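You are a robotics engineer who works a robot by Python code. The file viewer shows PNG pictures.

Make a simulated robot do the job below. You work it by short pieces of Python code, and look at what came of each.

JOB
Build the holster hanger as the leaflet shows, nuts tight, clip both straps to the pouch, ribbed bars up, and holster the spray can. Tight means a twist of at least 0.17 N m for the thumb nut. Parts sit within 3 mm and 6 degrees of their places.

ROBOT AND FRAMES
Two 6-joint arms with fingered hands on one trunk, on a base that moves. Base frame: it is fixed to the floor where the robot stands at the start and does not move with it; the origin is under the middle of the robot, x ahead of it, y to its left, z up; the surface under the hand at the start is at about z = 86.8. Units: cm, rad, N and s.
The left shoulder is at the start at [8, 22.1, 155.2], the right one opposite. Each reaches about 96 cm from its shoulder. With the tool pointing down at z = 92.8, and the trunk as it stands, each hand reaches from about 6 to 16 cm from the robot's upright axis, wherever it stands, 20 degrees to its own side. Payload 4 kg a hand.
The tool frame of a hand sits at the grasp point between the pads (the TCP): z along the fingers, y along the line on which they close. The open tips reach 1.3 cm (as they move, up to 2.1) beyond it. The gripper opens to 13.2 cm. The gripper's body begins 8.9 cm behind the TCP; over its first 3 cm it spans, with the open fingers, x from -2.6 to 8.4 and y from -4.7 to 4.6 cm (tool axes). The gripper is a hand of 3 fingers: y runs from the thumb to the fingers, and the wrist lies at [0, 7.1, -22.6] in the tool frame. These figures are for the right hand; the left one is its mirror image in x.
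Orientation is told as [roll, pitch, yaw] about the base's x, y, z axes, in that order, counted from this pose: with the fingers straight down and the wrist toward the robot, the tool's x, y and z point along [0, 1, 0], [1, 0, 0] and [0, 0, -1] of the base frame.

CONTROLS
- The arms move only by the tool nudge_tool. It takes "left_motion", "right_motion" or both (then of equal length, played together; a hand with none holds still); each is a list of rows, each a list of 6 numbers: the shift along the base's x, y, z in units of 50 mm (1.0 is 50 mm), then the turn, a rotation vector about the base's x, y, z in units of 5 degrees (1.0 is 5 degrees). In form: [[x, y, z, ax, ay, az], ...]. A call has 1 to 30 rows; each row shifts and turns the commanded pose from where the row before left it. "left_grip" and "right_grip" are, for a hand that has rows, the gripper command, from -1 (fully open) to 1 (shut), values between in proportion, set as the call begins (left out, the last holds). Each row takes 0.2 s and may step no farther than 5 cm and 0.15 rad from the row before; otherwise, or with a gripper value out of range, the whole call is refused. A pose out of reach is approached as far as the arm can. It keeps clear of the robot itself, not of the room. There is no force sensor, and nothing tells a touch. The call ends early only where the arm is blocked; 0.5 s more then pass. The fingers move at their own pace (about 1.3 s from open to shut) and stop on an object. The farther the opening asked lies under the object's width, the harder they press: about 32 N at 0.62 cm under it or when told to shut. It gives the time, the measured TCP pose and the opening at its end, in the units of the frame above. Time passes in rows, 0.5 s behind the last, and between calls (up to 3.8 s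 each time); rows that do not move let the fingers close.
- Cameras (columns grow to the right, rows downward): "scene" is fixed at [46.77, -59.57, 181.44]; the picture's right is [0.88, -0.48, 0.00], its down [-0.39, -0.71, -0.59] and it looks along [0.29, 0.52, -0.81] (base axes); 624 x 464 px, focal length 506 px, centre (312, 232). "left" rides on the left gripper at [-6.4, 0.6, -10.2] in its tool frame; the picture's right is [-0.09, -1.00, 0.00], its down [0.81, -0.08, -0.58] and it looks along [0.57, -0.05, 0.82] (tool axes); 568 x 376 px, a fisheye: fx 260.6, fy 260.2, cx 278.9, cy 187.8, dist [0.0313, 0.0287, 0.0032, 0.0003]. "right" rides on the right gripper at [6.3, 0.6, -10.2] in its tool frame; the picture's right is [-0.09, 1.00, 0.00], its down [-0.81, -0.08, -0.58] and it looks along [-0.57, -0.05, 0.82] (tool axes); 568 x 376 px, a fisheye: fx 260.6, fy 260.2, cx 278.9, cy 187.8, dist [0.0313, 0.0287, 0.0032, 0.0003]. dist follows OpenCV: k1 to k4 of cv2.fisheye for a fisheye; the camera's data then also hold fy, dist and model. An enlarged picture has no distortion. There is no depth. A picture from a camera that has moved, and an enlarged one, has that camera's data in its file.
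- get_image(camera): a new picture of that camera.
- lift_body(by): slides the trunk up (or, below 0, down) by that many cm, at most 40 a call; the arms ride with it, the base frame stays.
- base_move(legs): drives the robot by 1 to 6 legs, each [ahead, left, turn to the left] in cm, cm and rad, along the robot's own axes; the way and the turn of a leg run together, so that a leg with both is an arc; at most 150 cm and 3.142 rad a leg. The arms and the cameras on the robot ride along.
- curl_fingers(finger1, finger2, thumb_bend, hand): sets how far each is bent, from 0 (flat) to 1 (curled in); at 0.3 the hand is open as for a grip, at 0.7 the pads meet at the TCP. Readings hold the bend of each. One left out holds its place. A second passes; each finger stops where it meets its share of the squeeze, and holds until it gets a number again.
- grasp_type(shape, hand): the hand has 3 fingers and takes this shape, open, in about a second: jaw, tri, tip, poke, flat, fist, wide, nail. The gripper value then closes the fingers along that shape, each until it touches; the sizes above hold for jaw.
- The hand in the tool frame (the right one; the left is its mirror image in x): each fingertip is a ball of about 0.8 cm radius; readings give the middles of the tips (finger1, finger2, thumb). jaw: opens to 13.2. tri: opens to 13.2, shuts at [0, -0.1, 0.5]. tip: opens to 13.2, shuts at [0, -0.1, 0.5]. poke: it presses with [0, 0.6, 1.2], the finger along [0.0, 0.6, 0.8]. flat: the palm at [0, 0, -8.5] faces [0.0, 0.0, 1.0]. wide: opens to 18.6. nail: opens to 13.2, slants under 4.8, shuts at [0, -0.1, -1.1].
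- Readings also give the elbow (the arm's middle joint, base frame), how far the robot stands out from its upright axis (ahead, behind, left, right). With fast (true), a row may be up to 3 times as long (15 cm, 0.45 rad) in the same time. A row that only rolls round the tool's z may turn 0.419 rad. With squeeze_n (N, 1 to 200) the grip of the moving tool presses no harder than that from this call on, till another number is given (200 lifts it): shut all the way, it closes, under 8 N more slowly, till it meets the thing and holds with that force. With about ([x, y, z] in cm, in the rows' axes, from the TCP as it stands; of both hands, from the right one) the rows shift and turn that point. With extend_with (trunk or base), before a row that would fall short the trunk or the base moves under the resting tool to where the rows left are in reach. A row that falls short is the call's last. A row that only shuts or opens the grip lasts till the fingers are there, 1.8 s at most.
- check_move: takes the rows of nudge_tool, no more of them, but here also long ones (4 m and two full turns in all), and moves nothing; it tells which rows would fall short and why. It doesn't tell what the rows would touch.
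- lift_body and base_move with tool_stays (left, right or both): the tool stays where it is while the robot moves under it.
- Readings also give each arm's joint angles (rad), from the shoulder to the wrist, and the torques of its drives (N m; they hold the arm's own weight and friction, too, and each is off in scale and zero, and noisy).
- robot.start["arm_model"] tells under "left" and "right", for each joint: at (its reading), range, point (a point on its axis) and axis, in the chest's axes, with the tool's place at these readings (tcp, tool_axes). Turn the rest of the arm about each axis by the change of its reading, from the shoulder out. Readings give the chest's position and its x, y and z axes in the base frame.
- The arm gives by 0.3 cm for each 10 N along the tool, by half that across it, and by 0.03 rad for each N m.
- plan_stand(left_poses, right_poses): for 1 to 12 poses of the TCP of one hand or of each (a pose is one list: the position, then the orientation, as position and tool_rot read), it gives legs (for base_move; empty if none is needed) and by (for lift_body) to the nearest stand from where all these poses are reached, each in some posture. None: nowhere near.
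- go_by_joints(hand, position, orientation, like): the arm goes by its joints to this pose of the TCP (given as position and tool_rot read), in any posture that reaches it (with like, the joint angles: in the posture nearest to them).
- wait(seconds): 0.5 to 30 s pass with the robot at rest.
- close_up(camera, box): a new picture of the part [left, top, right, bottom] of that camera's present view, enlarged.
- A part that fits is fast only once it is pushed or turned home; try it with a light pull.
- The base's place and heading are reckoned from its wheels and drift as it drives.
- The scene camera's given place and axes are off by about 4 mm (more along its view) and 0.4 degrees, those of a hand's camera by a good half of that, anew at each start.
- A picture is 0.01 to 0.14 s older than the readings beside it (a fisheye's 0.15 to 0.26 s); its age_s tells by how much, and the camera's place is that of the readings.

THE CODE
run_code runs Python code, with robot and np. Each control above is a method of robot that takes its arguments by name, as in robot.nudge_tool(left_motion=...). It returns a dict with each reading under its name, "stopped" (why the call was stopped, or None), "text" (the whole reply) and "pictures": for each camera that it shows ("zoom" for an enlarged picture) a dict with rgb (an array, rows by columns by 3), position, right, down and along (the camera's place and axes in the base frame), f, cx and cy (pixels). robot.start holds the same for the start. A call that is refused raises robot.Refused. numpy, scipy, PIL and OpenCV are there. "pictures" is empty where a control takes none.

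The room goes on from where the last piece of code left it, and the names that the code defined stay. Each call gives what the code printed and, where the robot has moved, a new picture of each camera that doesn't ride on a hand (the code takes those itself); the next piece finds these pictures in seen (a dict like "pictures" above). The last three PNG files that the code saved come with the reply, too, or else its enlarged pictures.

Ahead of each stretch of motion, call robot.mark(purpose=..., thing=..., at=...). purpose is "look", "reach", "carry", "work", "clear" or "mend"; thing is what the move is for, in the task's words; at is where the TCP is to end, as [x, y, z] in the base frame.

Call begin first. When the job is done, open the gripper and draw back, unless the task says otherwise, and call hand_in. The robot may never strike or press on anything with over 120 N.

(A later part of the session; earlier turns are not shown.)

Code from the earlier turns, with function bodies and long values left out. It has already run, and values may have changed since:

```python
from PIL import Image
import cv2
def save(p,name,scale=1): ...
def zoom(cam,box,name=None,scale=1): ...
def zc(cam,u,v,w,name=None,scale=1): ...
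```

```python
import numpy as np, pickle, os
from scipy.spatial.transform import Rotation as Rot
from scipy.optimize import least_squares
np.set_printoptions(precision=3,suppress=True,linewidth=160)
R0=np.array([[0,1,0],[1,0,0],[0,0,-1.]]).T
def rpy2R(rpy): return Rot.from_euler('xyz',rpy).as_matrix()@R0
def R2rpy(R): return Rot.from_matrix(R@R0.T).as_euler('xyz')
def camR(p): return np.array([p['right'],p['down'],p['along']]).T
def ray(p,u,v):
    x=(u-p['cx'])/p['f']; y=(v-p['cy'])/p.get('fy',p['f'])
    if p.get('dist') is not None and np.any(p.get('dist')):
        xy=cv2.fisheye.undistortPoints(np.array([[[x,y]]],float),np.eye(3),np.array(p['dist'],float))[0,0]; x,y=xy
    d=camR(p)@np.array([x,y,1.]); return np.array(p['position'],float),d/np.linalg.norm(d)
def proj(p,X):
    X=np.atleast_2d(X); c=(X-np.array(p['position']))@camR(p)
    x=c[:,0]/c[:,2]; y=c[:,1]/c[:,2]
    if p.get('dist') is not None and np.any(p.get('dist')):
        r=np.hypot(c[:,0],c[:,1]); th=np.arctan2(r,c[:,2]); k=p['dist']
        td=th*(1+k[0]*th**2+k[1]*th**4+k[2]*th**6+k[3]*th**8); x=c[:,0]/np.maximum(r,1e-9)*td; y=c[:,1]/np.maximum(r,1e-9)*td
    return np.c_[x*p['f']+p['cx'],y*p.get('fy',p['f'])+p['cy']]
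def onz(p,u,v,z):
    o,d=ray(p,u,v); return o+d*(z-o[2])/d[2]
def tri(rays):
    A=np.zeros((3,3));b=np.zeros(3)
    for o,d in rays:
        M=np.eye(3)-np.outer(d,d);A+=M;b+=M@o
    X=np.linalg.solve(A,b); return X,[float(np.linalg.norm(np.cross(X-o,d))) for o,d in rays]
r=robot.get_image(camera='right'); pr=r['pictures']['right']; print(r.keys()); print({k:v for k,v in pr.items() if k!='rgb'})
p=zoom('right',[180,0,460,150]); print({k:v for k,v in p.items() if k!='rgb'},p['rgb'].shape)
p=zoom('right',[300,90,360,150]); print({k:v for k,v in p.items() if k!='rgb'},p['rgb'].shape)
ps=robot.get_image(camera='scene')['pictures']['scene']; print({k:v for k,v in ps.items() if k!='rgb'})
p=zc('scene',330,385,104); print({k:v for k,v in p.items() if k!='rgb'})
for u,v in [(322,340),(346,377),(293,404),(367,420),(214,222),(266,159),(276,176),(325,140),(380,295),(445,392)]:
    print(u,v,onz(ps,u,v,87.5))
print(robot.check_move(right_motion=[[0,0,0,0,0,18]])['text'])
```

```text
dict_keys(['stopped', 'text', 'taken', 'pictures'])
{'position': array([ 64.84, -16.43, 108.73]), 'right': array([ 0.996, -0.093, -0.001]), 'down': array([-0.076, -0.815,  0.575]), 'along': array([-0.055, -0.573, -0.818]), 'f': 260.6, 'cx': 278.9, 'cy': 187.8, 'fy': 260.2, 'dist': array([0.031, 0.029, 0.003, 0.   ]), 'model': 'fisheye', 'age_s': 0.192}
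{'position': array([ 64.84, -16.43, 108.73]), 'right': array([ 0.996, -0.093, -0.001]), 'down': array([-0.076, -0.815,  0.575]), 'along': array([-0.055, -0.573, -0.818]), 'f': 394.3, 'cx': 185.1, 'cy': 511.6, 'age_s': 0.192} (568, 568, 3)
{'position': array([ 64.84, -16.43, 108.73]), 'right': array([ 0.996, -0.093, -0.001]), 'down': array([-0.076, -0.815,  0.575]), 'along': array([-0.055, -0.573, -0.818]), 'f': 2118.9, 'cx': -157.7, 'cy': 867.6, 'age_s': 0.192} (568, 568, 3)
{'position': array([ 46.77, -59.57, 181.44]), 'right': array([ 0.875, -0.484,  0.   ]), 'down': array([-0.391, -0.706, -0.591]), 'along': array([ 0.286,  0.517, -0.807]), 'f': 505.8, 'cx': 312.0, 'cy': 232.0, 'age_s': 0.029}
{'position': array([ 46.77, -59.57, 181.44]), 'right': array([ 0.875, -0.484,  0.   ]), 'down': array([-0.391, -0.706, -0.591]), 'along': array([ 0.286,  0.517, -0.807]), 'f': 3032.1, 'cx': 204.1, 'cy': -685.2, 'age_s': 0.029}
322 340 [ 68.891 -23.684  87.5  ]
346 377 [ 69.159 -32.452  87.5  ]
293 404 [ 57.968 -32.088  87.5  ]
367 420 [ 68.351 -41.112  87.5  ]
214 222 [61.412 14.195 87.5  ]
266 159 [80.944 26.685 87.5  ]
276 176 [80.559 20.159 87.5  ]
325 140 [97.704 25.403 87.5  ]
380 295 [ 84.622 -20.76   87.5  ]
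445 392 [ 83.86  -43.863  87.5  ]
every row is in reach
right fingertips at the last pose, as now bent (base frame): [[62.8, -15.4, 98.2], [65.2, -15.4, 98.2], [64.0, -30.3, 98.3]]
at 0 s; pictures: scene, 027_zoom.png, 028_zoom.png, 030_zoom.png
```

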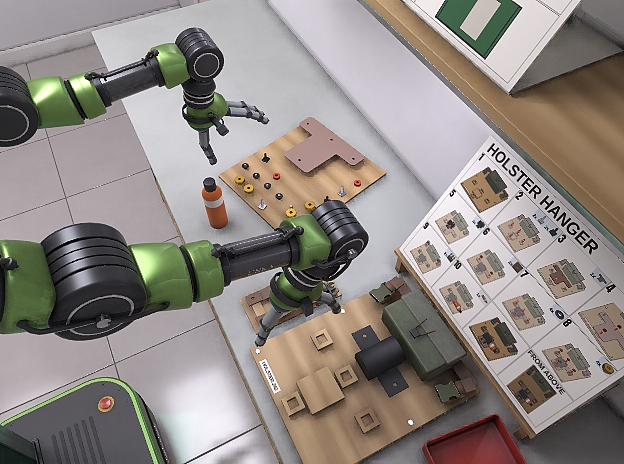

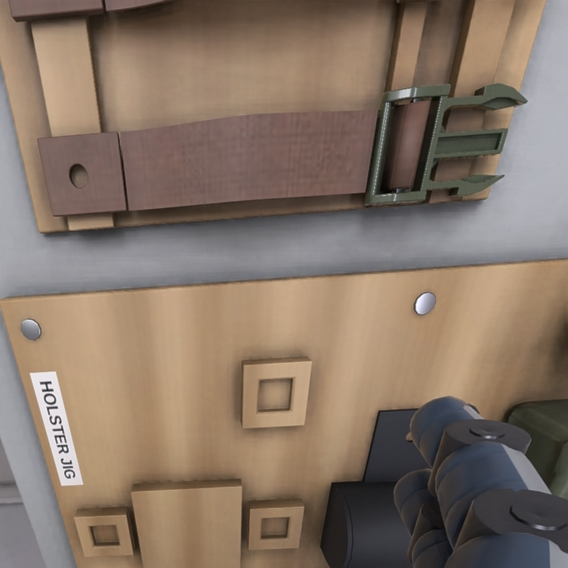

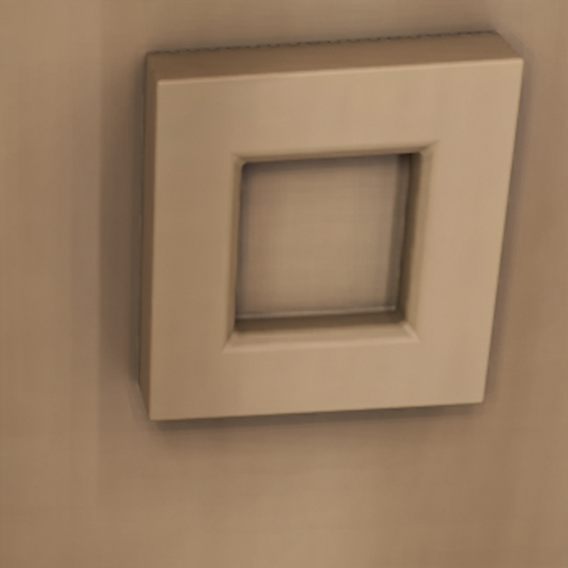

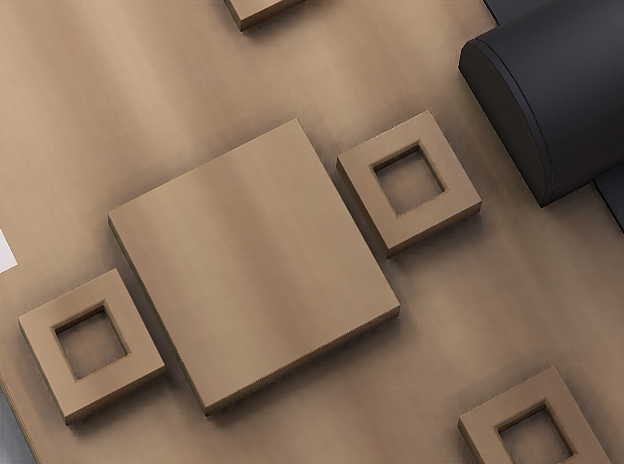

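```python
from PIL import ImageDraw, ImageFont
def full(cam): return robot.get_image(camera=cam)['pictures'][cam]
def look(cam,X,w,pf=None):
    """enlarged picture round the point X, about w cm wide"""
    if pf is None: pf=full(cam)
    X=np.array(X,float); u,v=proj(pf,X)[0]
    dist=np.linalg.norm(X-pf['position']); px=w/dist*pf['f']
    W,H=pf['rgb'].shape[1],pf['rgb'].shape[0]
    if cam=='scene': hw,hh=px/2*624/464,px/2
    else: hw=hh=px/2
    box=[max(0,u-hw),max(0,v-hh),min(W,u+hw),min(H,v+hh)]
    return zoom(cam,box)
def warp(p,c,size,z,res=0.01):
    """top view: picture's right = -y, up = +x. size=(sx,sy)"""
    sx,sy=size if hasattr(size,'__len__') else (size,size)
    H,W=int(round(sx/res)),int(round(sy/res))
    jj,ii=np.meshgrid(np.arange(W),np.arange(H))
    X=np.stack([c[0]+sx/2-(ii+.5)*res,c[1]+sy/2-(jj+.5)*res,np.full(ii.shape,z)],-1).reshape(-1,3)
    uv=(proj(p,X)-PIXOFF).reshape(H,W,2).astype(np.float32)
    im=cv2.remap(p['rgb'],uv[...,0],uv[...,1],cv2.INTER_CUBIC)
    ok=(uv[...,0]>=0)&(uv[...,1]>=0)&(uv[...,0]<=p['rgb'].shape[1]-1)&(uv[...,1]<=p['rgb'].shape[0]-1)
    return im,ok
PIXOFF=0.0
try: FONT=ImageFont.load_default(size=14)
except: FONT=ImageFont.load_default()
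def grid(im,c,size,res,step=1.0,gam=1.0):
    sx,sy=size if hasattr(size,'__len__') else (size,size)
    if gam!=1: im=(255*(im/255.)**gam).astype(np.uint8)
    I=Image.fromarray(im).convert('RGB'); d=ImageDraw.Draw(I,'RGBA')
    for x in np.arange(np.ceil((c[0]-sx/2)/step)*step,c[0]+sx/2,step):
        i=(c[0]+sx/2-x)/res-.5; d.line([(0,i),(I.width,i)],fill=(0,255,255,70)); d.text((2,i),'%g'%round(x,2),fill=(255,255,0),font=FONT)
    for y in np.arange(np.ceil((c[1]-sy/2)/step)*step,c[1]+sy/2,step):
        j=(c[1]+sy/2-y)/res-.5; d.line([(j,0),(j,I.height)],fill=(0,255,255,70)); d.text((j+2,2),'%g'%round(y,2),fill=(255,255,0),font=FONT)
    return I
def ortho(cam,c,size,z,res=0.03,tile=10,fix=None):
    sx,sy=size if hasattr(size,'__len__') else (size,size)
    pf=full(cam); out,_=warp(fix(pf) if fix else pf,c,size,z,res); best=np.full(out.shape[:2],1e9)
    nx,ny=int(np.ceil(sx/tile)),int(np.ceil(sy/tile))
    H,W=out.shape[:2]; jj,ii=np.meshgrid(np.arange(W),np.arange(H))
    for a in range(nx):
        for b in range(ny):
            X=[c[0]+sx/2-(a+.5)*sx/nx,c[1]+sy/2-(b+.5)*sy/ny,z]
            u,v=proj(pf,X)[0]
            if not(0<u<pf['rgb'].shape[1] and 0<v<pf['rgb'].shape[0]): continue
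            try: p=look(cam,X,max(sx/nx,sy/ny)*1.45,pf)
            except Exception as e: continue
            im,ok=warp(fix(p) if fix else p,c,size,z,res)
            dd=np.hypot(ii-(a+.5)*H/nx,jj-(b+.5)*W/ny); m=ok&(dd<best); out[m]=im[m]; best[m]=dd[m]
    return out
c=(70,-33); s=(40,36)
grid(ortho('scene',c,s,87.6,0.04),c,s,0.04,2).save('a.png')
grid(ortho('right',c,s,87.6,0.04),c,s,0.04,2).save('b.png')
c=(82,16); s=(40,40)
grid(ortho('scene',c,s,86.6,0.04),c,s,0.04,2).save('c.png')
```

```text
at 0 s; pictures: a.png, b.png, c.png
```

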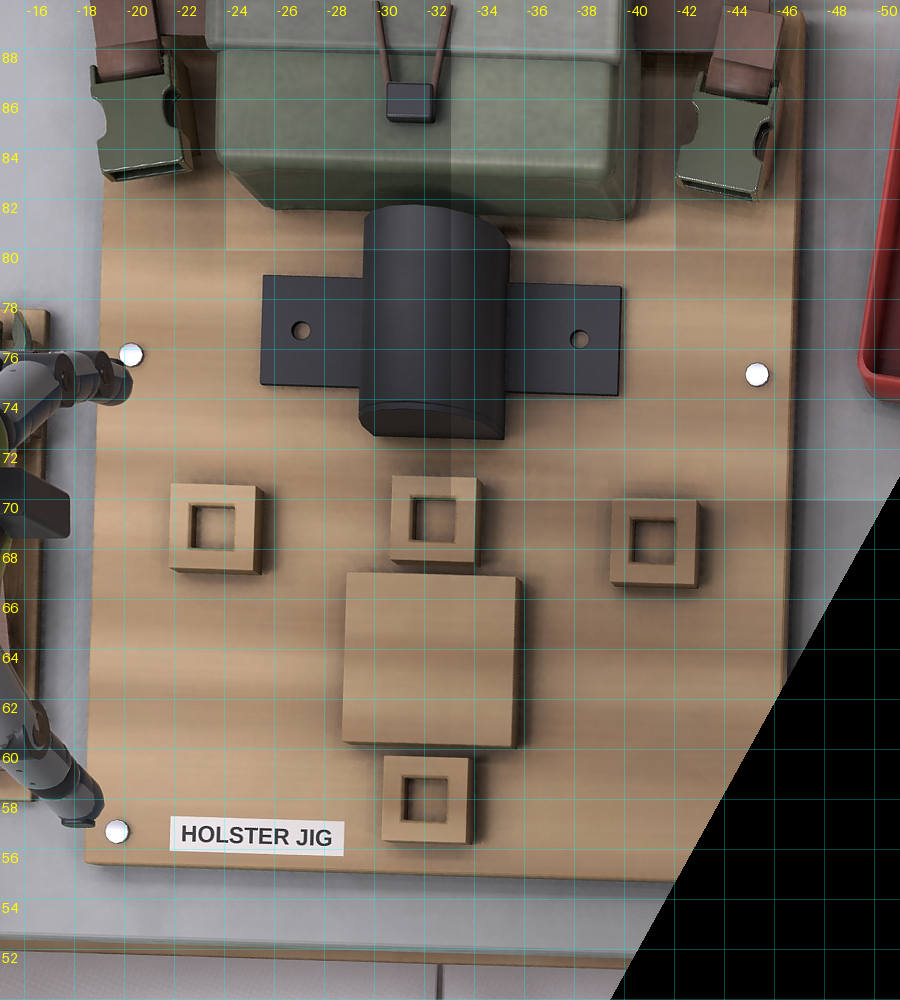

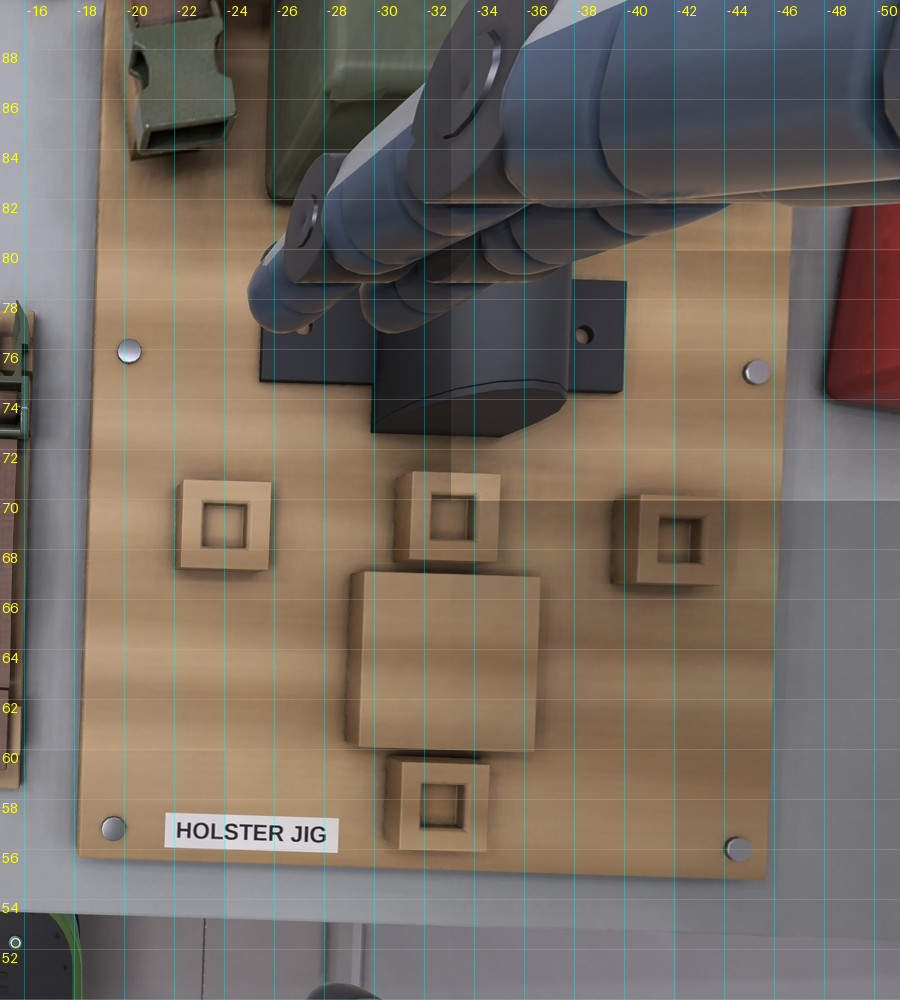

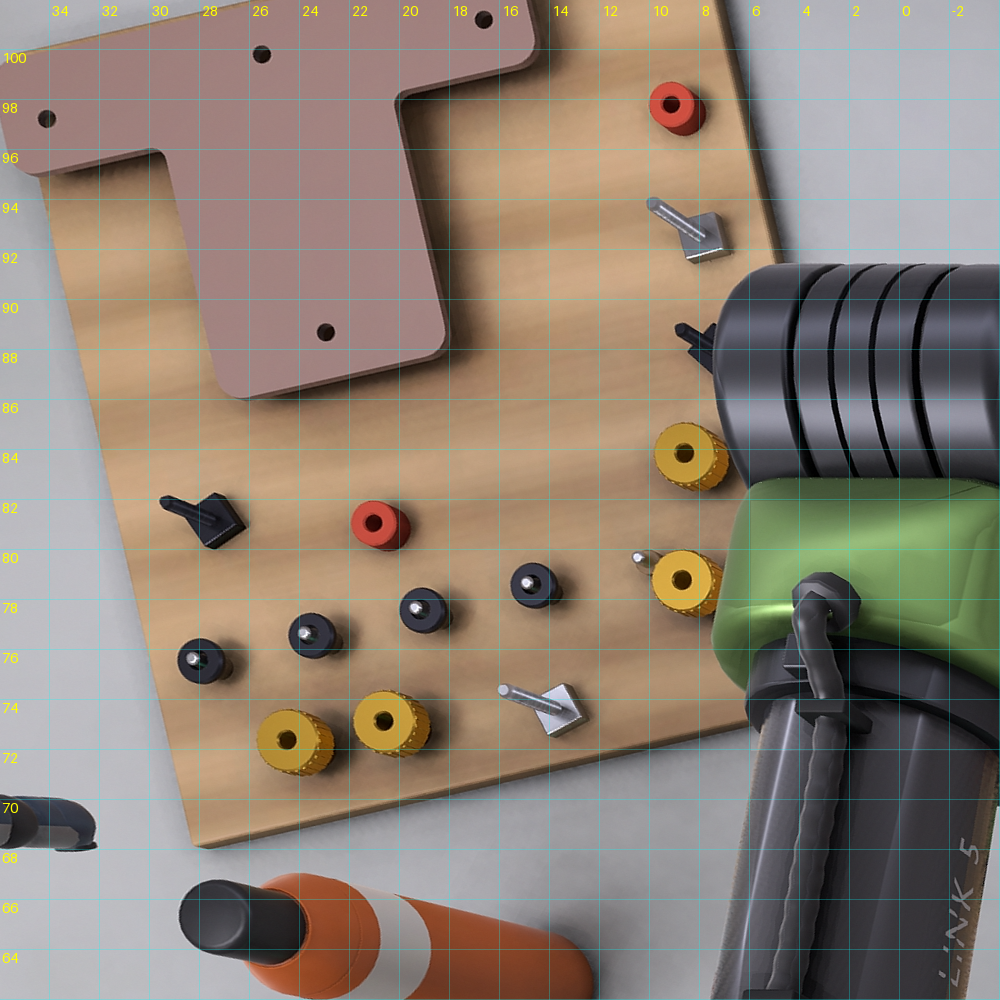

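```python
AM=robot.start['arm_model']
def fk(hand,q):
    m=AM[hand]; T=np.eye(4); pts=[]
    for i in range(7):
        a=np.array(m['axis'][i],float); p=np.array(m['point'][i],float)
        pts.append(T[:3,:3]@p+T[:3,3])
        if np.linalg.norm(a)<.5: continue
        R=Rot.from_rotvec(a/np.linalg.norm(a)*(q[i]-m['at'][i])).as_matrix()
        Ti=np.eye(4);Ti[:3,:3]=R;Ti[:3,3]=p-R@p; T=T@Ti
    return T[:3,:3]@np.array(m['tcp'])+T[:3,3], T[:3,:3]@np.array(m['tool_axes']).T, pts
def ik(hand,P,R,chest,q0=None,heading=0):
    m=AM[hand]; idx=[0,1,3,4,5,6]; lo=np.array([m['range'][i][0] for i in idx]); hi=np.array([m['range'][i][1] for i in idx])
    Rc=Rot.from_euler('z',heading).as_matrix()@Rot.from_euler('y',0.0038).as_matrix()
    Pc=Rc.T@(np.array(P)-chest); Rt=Rc.T@R
    q0=np.array(m['at'] if q0 is None else q0,float)
    def f(x):
        q=np.zeros(7);q[idx]=x;p,r,_=fk(hand,q)
        return np.r_[p-Pc,20*Rot.from_matrix(r@Rt.T).as_rotvec()]
    s=least_squares(f,np.clip(q0[idx],lo+1e-3,hi-1e-3),bounds=(lo,hi),max_nfev=60)
    q=np.zeros(7);q[idx]=s.x; return q,np.linalg.norm(s.fun)
def yawrange(hand,P,chest,heading=0):
    out=''
    res={}
    for sgn in (1,-1):
        q=None
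        for y in range(0,200,15):
            q,e=ik(hand,P,rpy2R([0,0,np.radians(sgn*y)]),chest,q,heading); res[sgn*y]=e<0.05
    return ''.join(('|' if k==0 else '')+('#' if res[k] else '.') for k in sorted(res))
for u,v in [(110,380),(135,395),(165,455),(75,380)]:
    print([onz(ps,u,v,z) for z in (20,30)])
print('-195 ... 195')
for chest in ([0.6,0,155],[0.6,0,140],[15,0,150],[15,0,140],[15,-8,140],[20,0,140]):
    print(chest)
    for h,P in [('right',[58,-32,91]),('right',[69,-41,91]),('right',[83,-44,90]),('right',[74,14,89]),('right',[80,27,89]),('left',[96,8,89]),('left',[91,23,89]),('left',[69,-41,91]),('left',[69,-23,91])]:
        print('  ',h,P,yawrange(h,P,np.array(chest,float)))
zoom('scene',[0,200,312,464],'a.png',1.3)
```

```text
[array([17.449, 23.378, 20.   ]), array([19.265, 18.24 , 30.   ])]
[array([23.091, 14.66 , 20.   ]), array([24.558, 10.062, 30.   ])]
[array([25.489, -7.224, 20.   ]), array([ 26.807, -10.466,  30.   ])]
[array([ 7.472, 28.896, 20.   ]), array([ 9.906, 23.416, 30.   ])]
-195 ... 195
[0.6, 0, 155]
   right [58, -32, 91] .############|###########...
   right [69, -41, 91] .............|........#.....
   right [83, -44, 90] .............|..............
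   right [74, 14, 89] .............|..............
   right [80, 27, 89] .............|..............
   left [96, 8, 89] .............|..............
   left [91, 23, 89] .............|..............
   left [69, -41, 91] .............|..............
   left [69, -23, 91] .............|..............
[0.6, 0, 140]
   right [58, -32, 91] .............|..............
   right [69, -41, 91] .............|..............
   right [83, -44, 90] .............|..............
   right [74, 14, 89] .............|..............
   right [80, 27, 89] .............|..............
   left [96, 8, 89] .............|..............
   left [91, 23, 89] .............|..............
   left [69, -41, 91] .............|..............
   left [69, -23, 91] .............|..............
[15, 0, 150]
   right [58, -32, 91] .............|..............
   right [69, -41, 91] #########....|..#########...
   right [83, -44, 90] .............|..............
   right [74, 14, 89] ........#....|..............
   right [80, 27, 89] .............|..............
   left [96, 8, 89] .............|..............
   left [91, 23, 89] .............|..............
   left [69, -41, 91] .............|..............
   left [69, -23, 91] .............|..............
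[15, 0, 140]
   right [58, -32, 91] .............|..............
   right [69, -41, 91] .............|..............
   right [83, -44, 90] .............|..............
   right [74, 14, 89] ...........#.|..............
   right [80, 27, 89] .............|..............
   left [96, 8, 89] .............|..............
   left [91, 23, 89] .............|..............
   left [69, -41, 91] .............|..............
   left [69, -23, 91] .....#.......|..#...........
[15, -8, 140]
   right [58, -32, 91] .............|..............
   right [69, -41, 91] .............|..............
   right [83, -44, 90] .............|..............
   right [74, 14, 89] .............|..............
   right [80, 27, 89] .............|..............
   left [96, 8, 89] .............|..............
   left [91, 23, 89] .............|..............
   left [69, -41, 91] .............|......#.......
   left [69, -23, 91] .............|..#######.....
[20, 0, 140]
   right [58, -32, 91] .............|..............
   right [69, -41, 91] .............|..............
   right [83, -44, 90] ..........#..|..#########...
   right [74, 14, 89] ....#########|......########
   right [80, 27, 89] ......#......|..............
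   left [96, 8, 89] .............|..............
   left [91, 23, 89] .............|.....#........
   left [69, -41, 91] .............|..............
   left [69, -23, 91] .......#.....|#########.....
at 0 s; pictures: a.png
```

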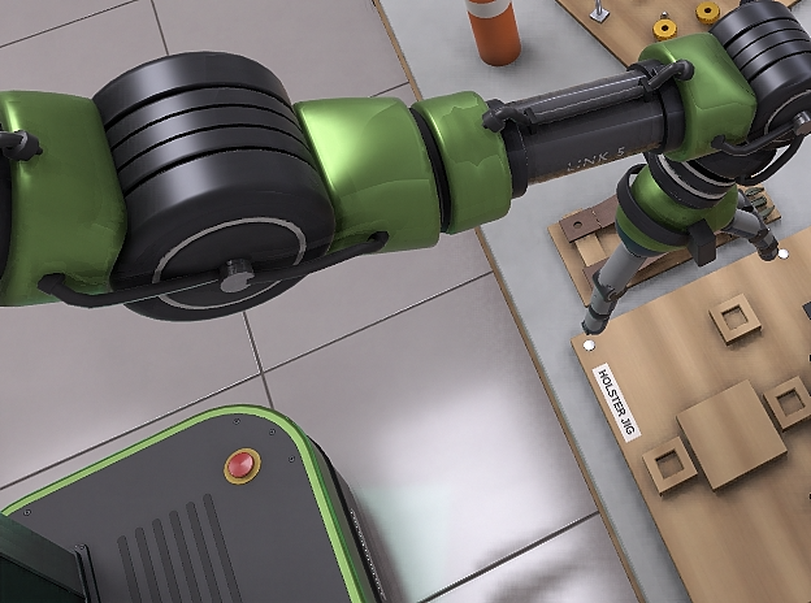

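```python
def nrm(v): v=np.array(v,float); return v/np.linalg.norm(v)
def Rv(v): return Rot.from_rotvec(np.array(v,float)).as_matrix()
def Rz(a): c,s=np.cos(a),np.sin(a); return np.array([[c,-s,0],[s,c,0],[0,0,1.]])
def Ry(a): c,s=np.cos(a),np.sin(a); return np.array([[c,0,s],[0,1,0],[-s,0,c]])
def Rx(a): c,s=np.cos(a),np.sin(a); return np.array([[1,0,0],[0,c,-s],[0,s,c]])
Z={}
for h in ('left','right'):
    p,R,pts=fk(h,np.zeros(7)); print(h,p,R.round(3).tolist(),np.array(pts).round(2).tolist())
    # axes at zero
    m=AM[h]; T=np.eye(3); ax=[]
    for i in range(7):
        a=np.array(m['axis'][i],float); ax.append(T@a)
        if np.linalg.norm(a)>.5: T=T@Rv(nrm(a)*(-m['at'][i]))
    print(np.array(ax).round(3).tolist()); Z[h]=(p,R,pts,ax)
```

```text
left [ 16.852  22.087 -93.456] [[-0.0, 0.764, 0.646], [1.0, 0.0, -0.0], [-0.0, 0.646, -0.764]] [[7.37, 22.09, 10.4], [7.41, 22.09, 0.04], [7.45, 22.09, -11.2], [11.35, 22.09, -37.45], [7.6, 22.09, -48.4], [7.69, 22.09, -71.66], [7.71, 22.09, -78.66]]
[[-0.004, 0.0, 1.0], [0.0, -1.0, 0.0], [0.0, 0.0, 0.0], [0.0, -1.0, 0.0], [-0.004, -0.0, 1.0], [0.0, -1.0, 0.0], [-0.004, 0.0, 1.0]]
right [ 16.854 -22.085 -93.448] [[-0.0, 0.764, 0.646], [1.0, 0.0, -0.0], [-0.0, 0.646, -0.764]] [[7.37, -22.08, 10.4], [7.41, -22.08, 0.04], [7.45, -22.08, -11.21], [11.35, -22.08, -37.44], [7.6, -22.08, -48.4], [7.68, -22.08, -71.65], [7.71, -22.08, -78.65]]
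[[0.004, 0.0, -1.0], [0.0, -1.0, 0.0], [0.0, 0.0, 0.0], [0.0, -1.0, 0.0], [0.004, -0.0, -1.0], [0.0, -1.0, 0.0], [0.004, -0.0, -1.0]]
at 0 s; pictures: none, as the robot has not moved
```

```python
Lv=Ry(0.0038)
Rt0=Lv@Z['right'][1]; U_,_,V_=np.linalg.svd(Rt0); Rt0=U_@V_
wt=Rt0.T@Lv@(Z['right'][2][5]-Z['right'][0]); print(wt)
ua=Lv@(Z['right'][2][3]-Z['right'][2][1]); fa=Lv@(Z['right'][2][5]-Z['right'][2][3]); print(ua,fa)
L1,L2=np.hypot(ua[0],ua[2]),np.hypot(fa[0],fa[2]); a1=np.arctan2(ua[0],-ua[2]); a2=np.arctan2(fa[0],-fa[2])
LO=np.array([r[0] for r in AM['right']['range']]); HI=np.array([r[1] for r in AM['right']['range']])
def ika(hand,P,R,chest,heading=0):
    """both wrist branches: list of (q, margin)"""
    s=1 if hand=='left' else -1
    Rh=Rz(heading); P=Rh.T@(np.array(P,float)-chest); R=Rh.T@R
    W=P+R@wt-np.array([7.41,s*22.08,0.01])
    psi=np.arctan2(W[1],W[0]); r=np.hypot(W[0],W[1]); D=np.hypot(r,W[2])
    if D>L1+L2-0.3: return []
    b=np.pi-np.arccos((L1**2+L2**2-D**2)/(2*L1*L2))
    th=np.arctan2(r,-W[2])-np.arctan2(L2*np.sin(b),L1+L2*np.cos(b))
    q2=th-a1; q4=b+a1-a2
    M=(Rz(psi)@Ry(-(q2+q4))).T@R@Rt0.T
    out=[]
    for sg in (1,-1):
        be=sg*np.arccos(np.clip(M[2,2],-1,1)); al=np.arctan2(sg*M[1,2],sg*M[0,2]); ga=np.arctan2(sg*M[2,1],-sg*M[2,0])
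        q=np.array([s*psi,q2,0,q4,s*al,-be,s*ga])
        mg=np.minimum(q-LO,HI-q)[[0,1,3,4,5,6]].min()
        out.append((q,mg))
    return out
print(ika('right',robot.start['right_position'],rpy2R(robot.start['right_tool_rot']),np.array(robot.start['chest position'])))
print(ika('left',robot.start['left_position'],rpy2R(robot.start['left_tool_rot']),np.array(robot.start['chest position'])))
def yawrange(hand,P,chest,heading=0,br=0):
    s=''
    for y in range(-180,181,15):
        o=ika(hand,P,rpy2R([0,0,np.radians(y)]),np.array(chest,float),heading)
        c='.' if not o else ('#' if o[br][1]>0.02 else ('o' if o[1-br][1]>0.02 else 'x'))
        s+=('|' if y in(-90,0,90) else '')+c
    return s
TG=[('right',[58,-32,91]),('right',[69,-23,91]),('right',[69,-41,91]),('right',[80,-44,90]),('right',[74,14,89]),('right',[80,27,89]),('right',[96,8,89]),('right',[91,23,89]),('left',[74,14,89]),('left',[96,8,89]),('left',[91,23,89]),('left',[69,-41,91]),('left',[58,-32,91])]
for chest in ([0.6,0,155],[0.6,0,140],[15,0,155],[15,0,140],[25,0,150],[25,0,140],[25,12,145],[25,-10,145]):
    print(chest)
    for h,P in TG: print('  %-6s%-16s'%(h,P),yawrange(h,P,chest))
```

```text
[ -0.      7.068 -22.567]
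[  3.8    -0.001 -37.498] [ -3.801  -0.003 -34.193]
[]
[(array([-0.001,  0.656,  0.   ,  0.952, -0.001, -1.807,  0.002]), np.float64(0.20044504765861504)), (array([-0.001,  0.656,  0.   ,  0.952,  3.14 ,  1.807, -3.14 ]), np.float64(-0.27782855636845927))]
[0.6, 0, 155]
  right [58, -32, 91]    ######|######|######|#####x#
  right [69, -23, 91]    x####.|......|......|..####x
  right [69, -41, 91]    ##....|......|......|...##x#
  right [80, -44, 90]    ......|......|......|.......
  right [74, 14, 89]     ......|......|......|.......
  right [80, 27, 89]     ......|......|......|.......
  right [96, 8, 89]      ......|......|......|.......
  right [91, 23, 89]     ......|......|......|.......
  left  [74, 14, 89]     ......|......|......|.......
  left  [96, 8, 89]      ......|......|......|.......
  left  [91, 23, 89]     ......|......|......|.......
  left  [69, -41, 91]    ......|......|......|.......
  left  [58, -32, 91]    ......|......|......|.......
[0.6, 0, 140]
  right [58, -32, 91]    ######|xxxxxx|xxxxx#|#####x#
  right [69, -23, 91]    x#####|####..|...###|######x
  right [69, -41, 91]    ######|#.....|....##|#####x#
  right [80, -44, 90]    ......|......|......|.......
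  right [74, 14, 89]     ......|......|......|.......
  right [80, 27, 89]     ......|......|......|.......
  right [96, 8, 89]      ......|......|......|.......
  right [91, 23, 89]     ......|......|......|.......
  left  [74, 14, 89]     ######|......|......|.######
  left  [96, 8, 89]      ......|......|......|.......
  left  [91, 23, 89]     ......|......|......|.......
  left  [69, -41, 91]    ......|......|......|.......
  left  [58, -32, 91]    ......|......|......|...x...
[15, 0, 155]
  right [58, -32, 91]    ######|##xxxx|xxx###|#####x#
  right [69, -23, 91]    x#####|####xx|xxx###|######x
  right [69, -41, 91]    ######|######|######|#######
  right [80, -44, 90]    ###...|......|......|.######
  right [74, 14, 89]     .####.|......|......|.......
  right [80, 27, 89]     ......|......|......|.......
  right [96, 8, 89]      ......|......|......|.......
  right [91, 23, 89]     ......|......|......|.......
  left  [74, 14, 89]     ######|###...|...###|#######
  left  [96, 8, 89]      ......|......|......|.......
  left  [91, 23, 89]     ......|......|......|.......
  left  [69, -41, 91]    ......|......|......|.......
  left  [58, -32, 91]    ......|......|......|.#x##..
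[15, 0, 140]
  right [58, -32, 91]    #####x|xxxxxx|xxxxxx|#####x#
  right [69, -23, 91]    x#####|#xxxxx|xxxxxx|######x
  right [69, -41, 91]    ######|xxxxxx|xxxx##|####xx#
  right [80, -44, 90]    ######|##....|..####|#####x#
  right [74, 14, 89]     ##x###|####..|......|.######
  right [80, 27, 89]     ......|......|......|.......
  right [96, 8, 89]      ......|......|......|.......
  right [91, 23, 89]     ......|......|......|.......
  left  [74, 14, 89]     ######|#xxxxx|xxxxx#|#####x#
  left  [96, 8, 89]      ......|......|......|.......
  left  [91, 23, 89]     x####.|......|......|..####x
  left  [69, -41, 91]    ......|......|......|.......
  left  [58, -32, 91]    ####..|......|..####|##x####
[25, 0, 150]
  right [58, -32, 91]    ######|xxxxxx|xxxx##|#######
  right [69, -23, 91]    x#####|##xxxx|xxxxx#|######x
  right [69, -41, 91]    ######|xxxxxx|xxx###|####x##
  right [80, -44, 90]    ######|##xxxx|x#####|####x##
  right [74, 14, 89]     ###x##|######|#.....|#######
  right [80, 27, 89]     ......|......|......|.......
  right [96, 8, 89]      ......|......|......|.......
  right [91, 23, 89]     ......|......|......|.......
  left  [74, 14, 89]     ######|##xxxx|xxxx##|#####x#
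  left  [96, 8, 89]      ###...|......|......|..###x#
  left  [91, 23, 89]     x#####|#.....|......|######x
  left  [69, -41, 91]    ......|......|......|.......
  left  [58, -32, 91]    ###...|......|.#####|##x####
[25, 0, 140]
  right [58, -32, 91]    #####x|xxxxxx|xxxxxx|#####x#
  right [69, -23, 91]    x#####|xxxxxx|xxxxxx|x#####x
  right [69, -41, 91]    #####x|xxxxxx|xxxxx#|####x##
  right [80, -44, 90]    ######|xxxxxx|xxxx##|####x##
  right [74, 14, 89]     ###x##|#####x|xxxxxx|xx#####
  right [80, 27, 89]     ###x##|##....|......|.....##
  right [96, 8, 89]      ##x##.|......|......|.....##
  right [91, 23, 89]     ......|......|......|.......
  left  [74, 14, 89]     ######|xxxxxx|xxxxx#|#####x#
  left  [96, 8, 89]      ######|......|.....#|#####x#
  left  [91, 23, 89]     x#####|###xxx|xxxx##|######x
  left  [69, -41, 91]    ......|......|......|.#x#...
  left  [58, -32, 91]    ####xx|x..xxx|######|##x####
[25, 12, 145]
  right [58, -32, 91]    ####xx|xxxxxx|xxx###|###x###
  right [69, -23, 91]    ######|xxxxxx|xxxxx#|#####x#
  right [69, -41, 91]    #####x|xxxxxx|xxx###|###x###
  right [80, -44, 90]    ######|#.....|.#####|####x##
  right [74, 14, 89]     ##x###|####xx|xxxxxx|x######
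  right [80, 27, 89]     ######|#####.|......|.######
  right [96, 8, 89]      #x####|......|......|...####
  right [91, 23, 89]     ##x###|......|......|.....##
  left  [74, 14, 89]     ######|xxxxxx|xxx###|####x##
  left  [96, 8, 89]      ##....|......|......|..#####
  left  [91, 23, 89]     ######|##....|....##|#####x#
  left  [69, -41, 91]    ......|......|......|.......
  left  [58, -32, 91]    ......|......|......|####...
[25, -10, 145]
  right [58, -32, 91]    x#####|#xxxxx|xxxxxx|######x
  right [69, -23, 91]    #x####|##xxxx|xxxxxx|x######
  right [69, -41, 91]    ######|xxxxxx|xxxxx#|#####x#
  right [80, -44, 90]    ######|#xxxxx|xxxx##|#####x#
  right [74, 14, 89]     ###x##|####..|......|...####
  right [80, 27, 89]     ......|......|......|.......
  right [96, 8, 89]      ......|......|......|.......
  right [91, 23, 89]     ......|......|......|.......
  left  [74, 14, 89]     x#####|##xxxx|xxxxxx|######x
  left  [96, 8, 89]      x#####|......|......|.#####x
  left  [91, 23, 89]     #x####|###...|.....#|#######
  left  [69, -41, 91]    ###...|......|...###|##x####
  left  [58, -32, 91]    ####xx|xxxxxx|x#####|##x####
at 0 s; pictures: none, as the robot has not moved
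```

```python
PIXOFF=0.5
def montage(ims,name,cols=3,size=480):
    ims=[Image.fromarray(i) if isinstance(i,np.ndarray) else i for i in ims]
    ims=[i.resize((size,int(i.height*size/i.width)),Image.LANCZOS) for i in ims]
    h=max(i.height for i in ims); rows=(len(ims)+cols-1)//cols
    M=Image.new('RGB',(size*min(cols,len(ims)),h*rows))
    for k,i in enumerate(ims): M.paste(i,((k%cols)*size,(k//cols)*h))
    M.save(name)
def gam(im,g): return (255*(im/255.)**g).astype(np.uint8)
pl=full('left'); print(pl['position'])
c=(80,20); s=(26,26)
grid(ortho('left',c,s,87.6,0.028,tile=7),c,s,0.028,2).save('a.png')
montage([gam(zc('scene',u,v,w)['rgb'],0.7) for u,v,w in [(263,205,24),(266,158,24),(249,188,24),(257,176,24),(277,176,24),(342,191,24)]],'b.png')
montage([gam(zoom('left',b)['rgb'],0.7) for b in [[120,0,260,160],[440,0,568,128],[335,0,385,40]]],'c.png')
```

```text
[ 68.49  15.8  111.49]
at 0 s; pictures: a.png, b.png, c.png
```

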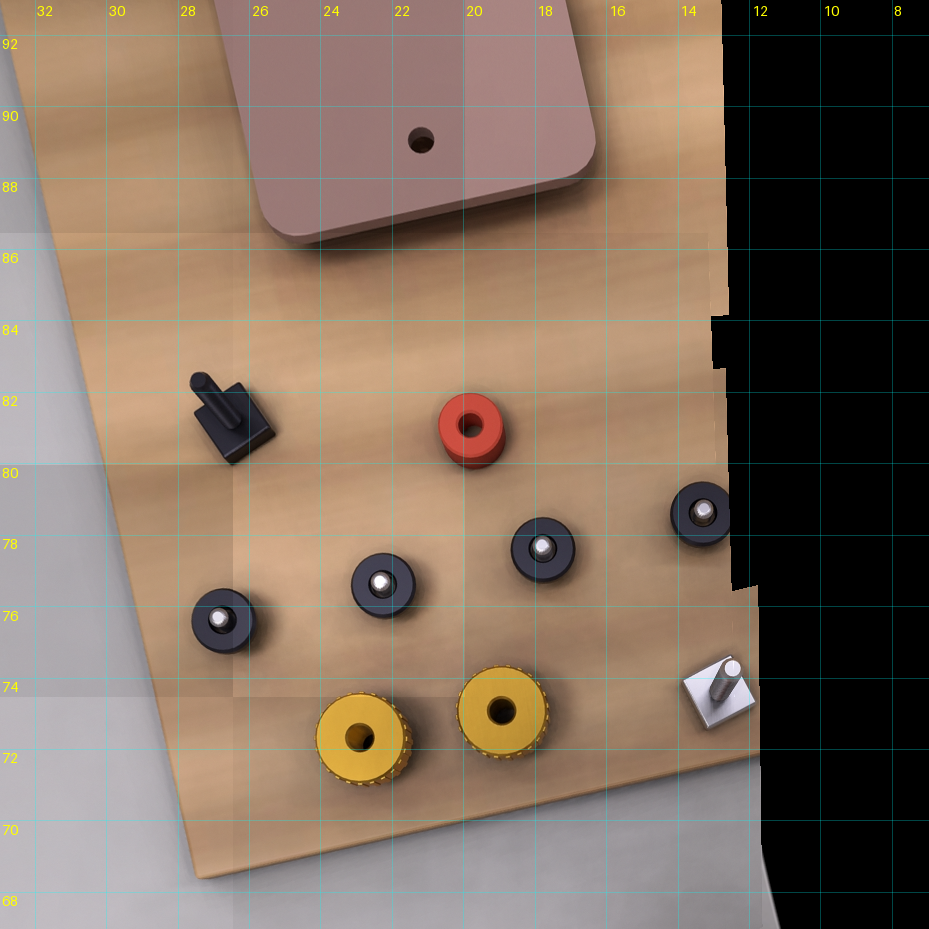

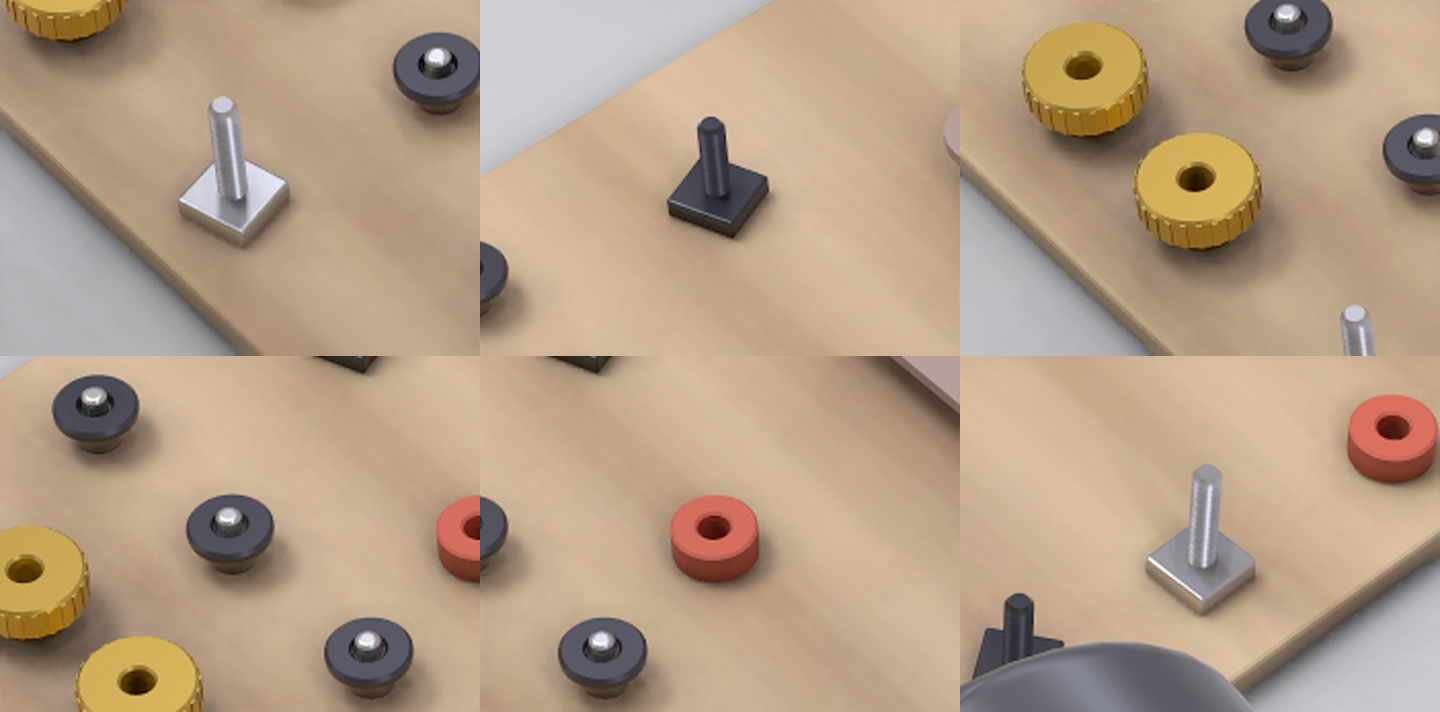

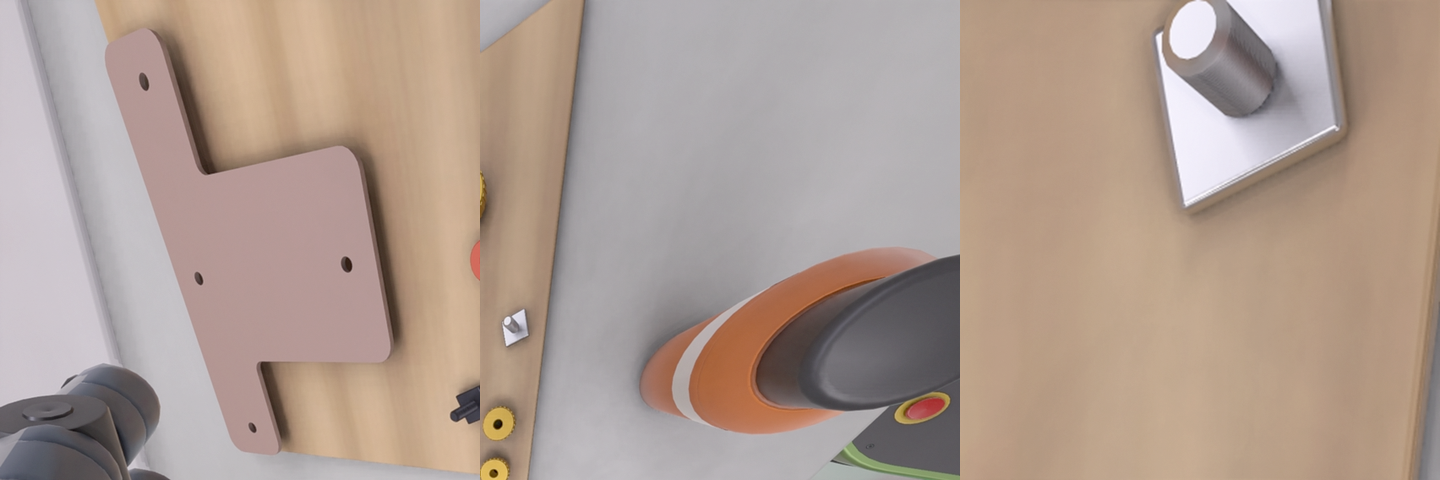

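```python
from scipy.ndimage import map_coordinates, gaussian_filter
def sample(p,X,sig=1.0):
    key='_f%g'%sig
    if key not in p: p[key]=gaussian_filter(np.sqrt(p['rgb'].astype(np.float32)/255.)*255,(sig,sig,0))
    uv=proj(p,X.reshape(-1,3))-PIXOFF
    v=np.stack([map_coordinates(p[key][...,k],[uv[:,1],uv[:,0]],order=1,mode='constant',cval=np.nan) for k in range(3)],-1)
    return v.reshape(X.shape[:-1]+(3,))
def edges(p,P,N,dl,pol=0,sig=1.0):
    t=np.linspace(-dl,dl,41); V=sample(p,P[:,None,:]+N[:,None,:]*t[None,:,None],sig)
    G=np.gradient(V,axis=1); g=np.linalg.norm(G,axis=2)
    if pol: g=g*(np.sign(G.sum(2))==pol)
    g=np.nan_to_num(g); k=np.clip(g.argmax(1),1,39); i=np.arange(len(P))
    a,b,c=g[i,k-1],g[i,k],g[i,k+1]; den=a-2*b+c; o=np.where(den<-1e-9,0.5*(a-c)/np.minimum(den,-1e-9),0).clip(-1,1)
    return P+N*(t[k]+o*(t[1]-t[0]))[:,None], b
def fitcirc(p,c,r,dl=0.15,pol=0,arc=(0,360),fixr=False,it=3):
    c=np.array(c,float); a=np.radians(np.linspace(arc[0],arc[1],72,endpoint=False)); N=np.c_[np.cos(a),np.sin(a),0*a]
    for k in range(it):
        E,w=edges(p,c+r*N,N,dl,pol); w=np.minimum(w/(np.median(w)+1e-9),1.5)
        f=lambda x:(np.hypot(E[:,0]-x[0],E[:,1]-x[1])-(r if fixr else x[2]))*w
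        s=least_squares(f,[c[0],c[1],r],loss='cauchy',f_scale=max(0.012,dl/6)); c[:2]=s.x[:2]; r=r if fixr else s.x[2]; dl=max(dl*0.55,0.04)
    return dict(c=c,r=r,E=E,res=np.median(abs(s.fun)))
def fitrect(p,c,hx,hy,yaw,dl=0.15,pol=0,sides=(0,1,2,3),fix=False,it=3,frac=0.75):
    c=np.array(c,float); t=np.linspace(-frac,frac,20)
    for k in range(it):
        R=Rz(yaw); P=[];N=[];S=[]
        for sd in sides:
            n=np.array([[1,0,0],[0,1,0],[-1,0,0],[0,-1,0]][sd],float); e=np.array([-n[1],n[0],0]); h,l=(hx,hy) if sd%2==0 else (hy,hx)
            P+=[c+R@(n*h+e*l*u) for u in t]; N+=[R@n]*len(t); S+=[sd]*len(t)
        P,N,S=np.array(P),np.array(N),np.array(S); E,w=edges(p,P,N,dl,pol); w=np.minimum(w/(np.median(w)+1e-9),1.5)
        def f(x):
            q=(E-np.array([x[0],x[1],c[2]]))@Rz(x[2]); a,b=(hx,hy) if fix else (x[3],x[4])
            return np.r_[np.choose(S,[q[:,0]-a,q[:,1]-b,-q[:,0]-a,-q[:,1]-b])*w,1e-3*(x-x0)]
        x0=np.array([c[0],c[1],yaw,hx,hy]); s=least_squares(f,x0,loss='cauchy',f_scale=max(0.012,dl/6)); c[:2]=s.x[:2]; yaw=s.x[2]
        if not fix: hx,hy=s.x[3:]
        dl=max(dl*0.55,0.04)
    return dict(c=c,hx=hx,hy=hy,yaw=yaw,E=E,res=np.median(abs(s.fun[:-5])))
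def circ(c,r,n=72): a=np.linspace(0,2*np.pi,n+1); return np.array(c)+r*np.c_[np.cos(a),np.sin(a),0*a]
def rect(c,hx,hy,yaw): return np.array(c)+np.array([[hx,hy,0],[-hx,hy,0],[-hx,-hy,0],[hx,-hy,0],[hx,hy,0]])@Rz(yaw).T
def draw(p,lines=(),pts=(),g=0.75,sc=1,txt=None):
    I=Image.fromarray(gam(p['rgb'],g))
    if sc!=1: I=I.resize((int(I.width*sc),int(I.height*sc)),Image.BICUBIC)
    d=ImageDraw.Draw(I); cols=[(0,255,0),(255,0,255),(0,255,255),(255,255,0),(255,80,0)]
    for k,L in enumerate(lines): d.line([tuple(x) for x in proj(p,L)*sc-0.5],fill=cols[k%5],width=1)
    for P in pts:
        for u,v in proj(p,P)*sc-0.5: d.ellipse([u-1,v-1,u+1,v+1],fill=(255,0,0))
    if txt: d.text((3,3),txt,fill=(255,255,0),font=FONT)
    return I
def showfit(p,f,txt=None,crop=1.6):
    L=circ(f['c'],f['r']) if 'r' in f else rect(f['c'],f['hx'],f['hy'],f['yaw'])
    uv=proj(p,L); m=(uv.max(0)+uv.min(0))/2; h=(uv.max(0)-uv.min(0)).max()/2*crop; sc=150/h
    I=draw(p,[L],[f['E']],sc=sc).crop([int((m[0]-h)*sc),int((m[1]-h)*sc),int((m[0]-h)*sc)+300,int((m[1]-h)*sc)+300])
    if txt: ImageDraw.Draw(I).text((3,3),txt,fill=(0,0,255),font=FONT)
    return I
OBS=[]   # (camera, view id, feature, nominal position, nominal R, direction in the camera's axes)
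def addobs(cam,vid,name,p,X):
    d=nrm((np.array(X)-p['position'])@camR(p)); 
    OBS[:]=[o for o in OBS if not(o[0]==cam and o[1]==vid and o[2]==name)]
    OBS.append((cam,vid,name,np.array(p.get('pos0',p['position']),float),p.get('R0',camR(p)),d))
ims=[]
G={'scene':{'s1':[56.7,-19.7,87.6],'s2':[75.8,-20.25,87.6],'s3':[75.0,-45.3,87.6]},'right':{'s1':[56.8,-19.55,87.6],'s2':[75.95,-20.2,87.6],'s3':[75.1,-45.3,87.6],'s4':[56.0,-44.55,87.6]}}
for cam in G:
    pf=full(cam)
    for n,X in G[cam].items():
        p=look(cam,X,3,pf); f=fitcirc(p,X,0.47); print(cam,n,f['c'],round(f['r'],3),round(f['res'],3)); ims.append(showfit(p,f,cam+n)); addobs(cam,0,n,p,f['c'])
G={'scene':{'pL':[68.9,-23.5],'pB':[69.2,-32.3],'pF':[58,-32],'pR':[68.4,-41.05]},'right':{'pL':[69,-24.05],'pB':[69.3,-33.2],'pF':[57.7,-32.75],'pR':[68.4,-42.3]}}
for cam in G:
    pf=full(cam)
    for n,X in G[cam].items():
        o=pf['position']; X=np.array(X+[87.6]); X=o+(X-o)*(88.5-o[2])/(87.6-o[2])
        p=look(cam,X,6,pf); f=fitrect(p,X,1.7,1.7,-0.031,dl=0.12); print(cam,n,f['c'],np.round([f['hx'],f['hy'],f['yaw'],f['res']],3)); ims.append(showfit(p,f,cam+n,1.2)); addobs(cam,0,n,p,f['c'])
montage(ims,'a.png',5,300)
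def obsray(o): return o[3],o[4]@o[5]
for n in ['s1','s2','s3','pL','pB','pF','pR']: print(n,tri([obsray(o) for o in OBS if o[2]==n]))
```

```text
scene s1 [ 56.738 -19.689  87.6  ] 0.45 0.006
scene s2 [ 75.808 -20.26   87.6  ] 0.447 0.004
scene s3 [ 75.018 -45.298  87.6  ] 0.447 0.005
right s1 [ 56.834 -19.567  87.6  ] 0.469 0.004
right s2 [ 75.988 -20.188  87.6  ] 0.455 0.008
right s3 [ 75.138 -45.342  87.6  ] 0.473 0.005
right s4 [ 56.023 -44.604  87.6  ] 0.477 0.005
scene pL [ 68.733 -23.849  88.5  ] [ 1.676  1.675 -0.031  0.001]
scene pB [ 69.048 -32.599  88.5  ] [ 1.668  1.668 -0.03   0.001]
scene pF [ 57.94  -32.275  88.5  ] [ 1.68   1.67  -0.031  0.001]
scene pR [ 68.168 -41.317  88.5  ] [ 1.668  1.666 -0.03   0.001]
right pL [ 68.846 -23.728  88.5  ] [ 1.681  1.68  -0.034  0.004]
right pB [ 69.157 -32.502  88.5  ] [ 1.678  1.682 -0.035  0.005]
right pF [ 58.031 -32.097  88.5  ] [ 1.676  1.676 -0.033  0.003]
right pR [ 68.268 -41.238  88.5  ] [ 1.678  1.699 -0.038  0.005]
s1 (array([ 56.761, -19.599,  87.403]), [0.004018856752541892, 0.0038451708971861866])
s2 (array([ 75.897, -20.212,  87.598]), [0.08531982848689286, 0.08530440787750106])
s3 (array([ 75.067, -45.29 ,  87.631]), [0.050963066243189636, 0.05097322839572712])
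pL (array([ 68.826, -23.781,  88.341]), [0.048890192508352005, 0.04889354474329969])
pB (array([ 69.125, -32.566,  88.41 ]), [0.04863183953908783, 0.04864132401521239])
pF (array([ 57.969, -32.225,  88.335]), [0.005304166744703096, 0.005484907335458532])
pR (array([ 68.232, -41.301,  88.441]), [0.04457095665474677, 0.044587778124011004])
at 0 s; pictures: a.png
```

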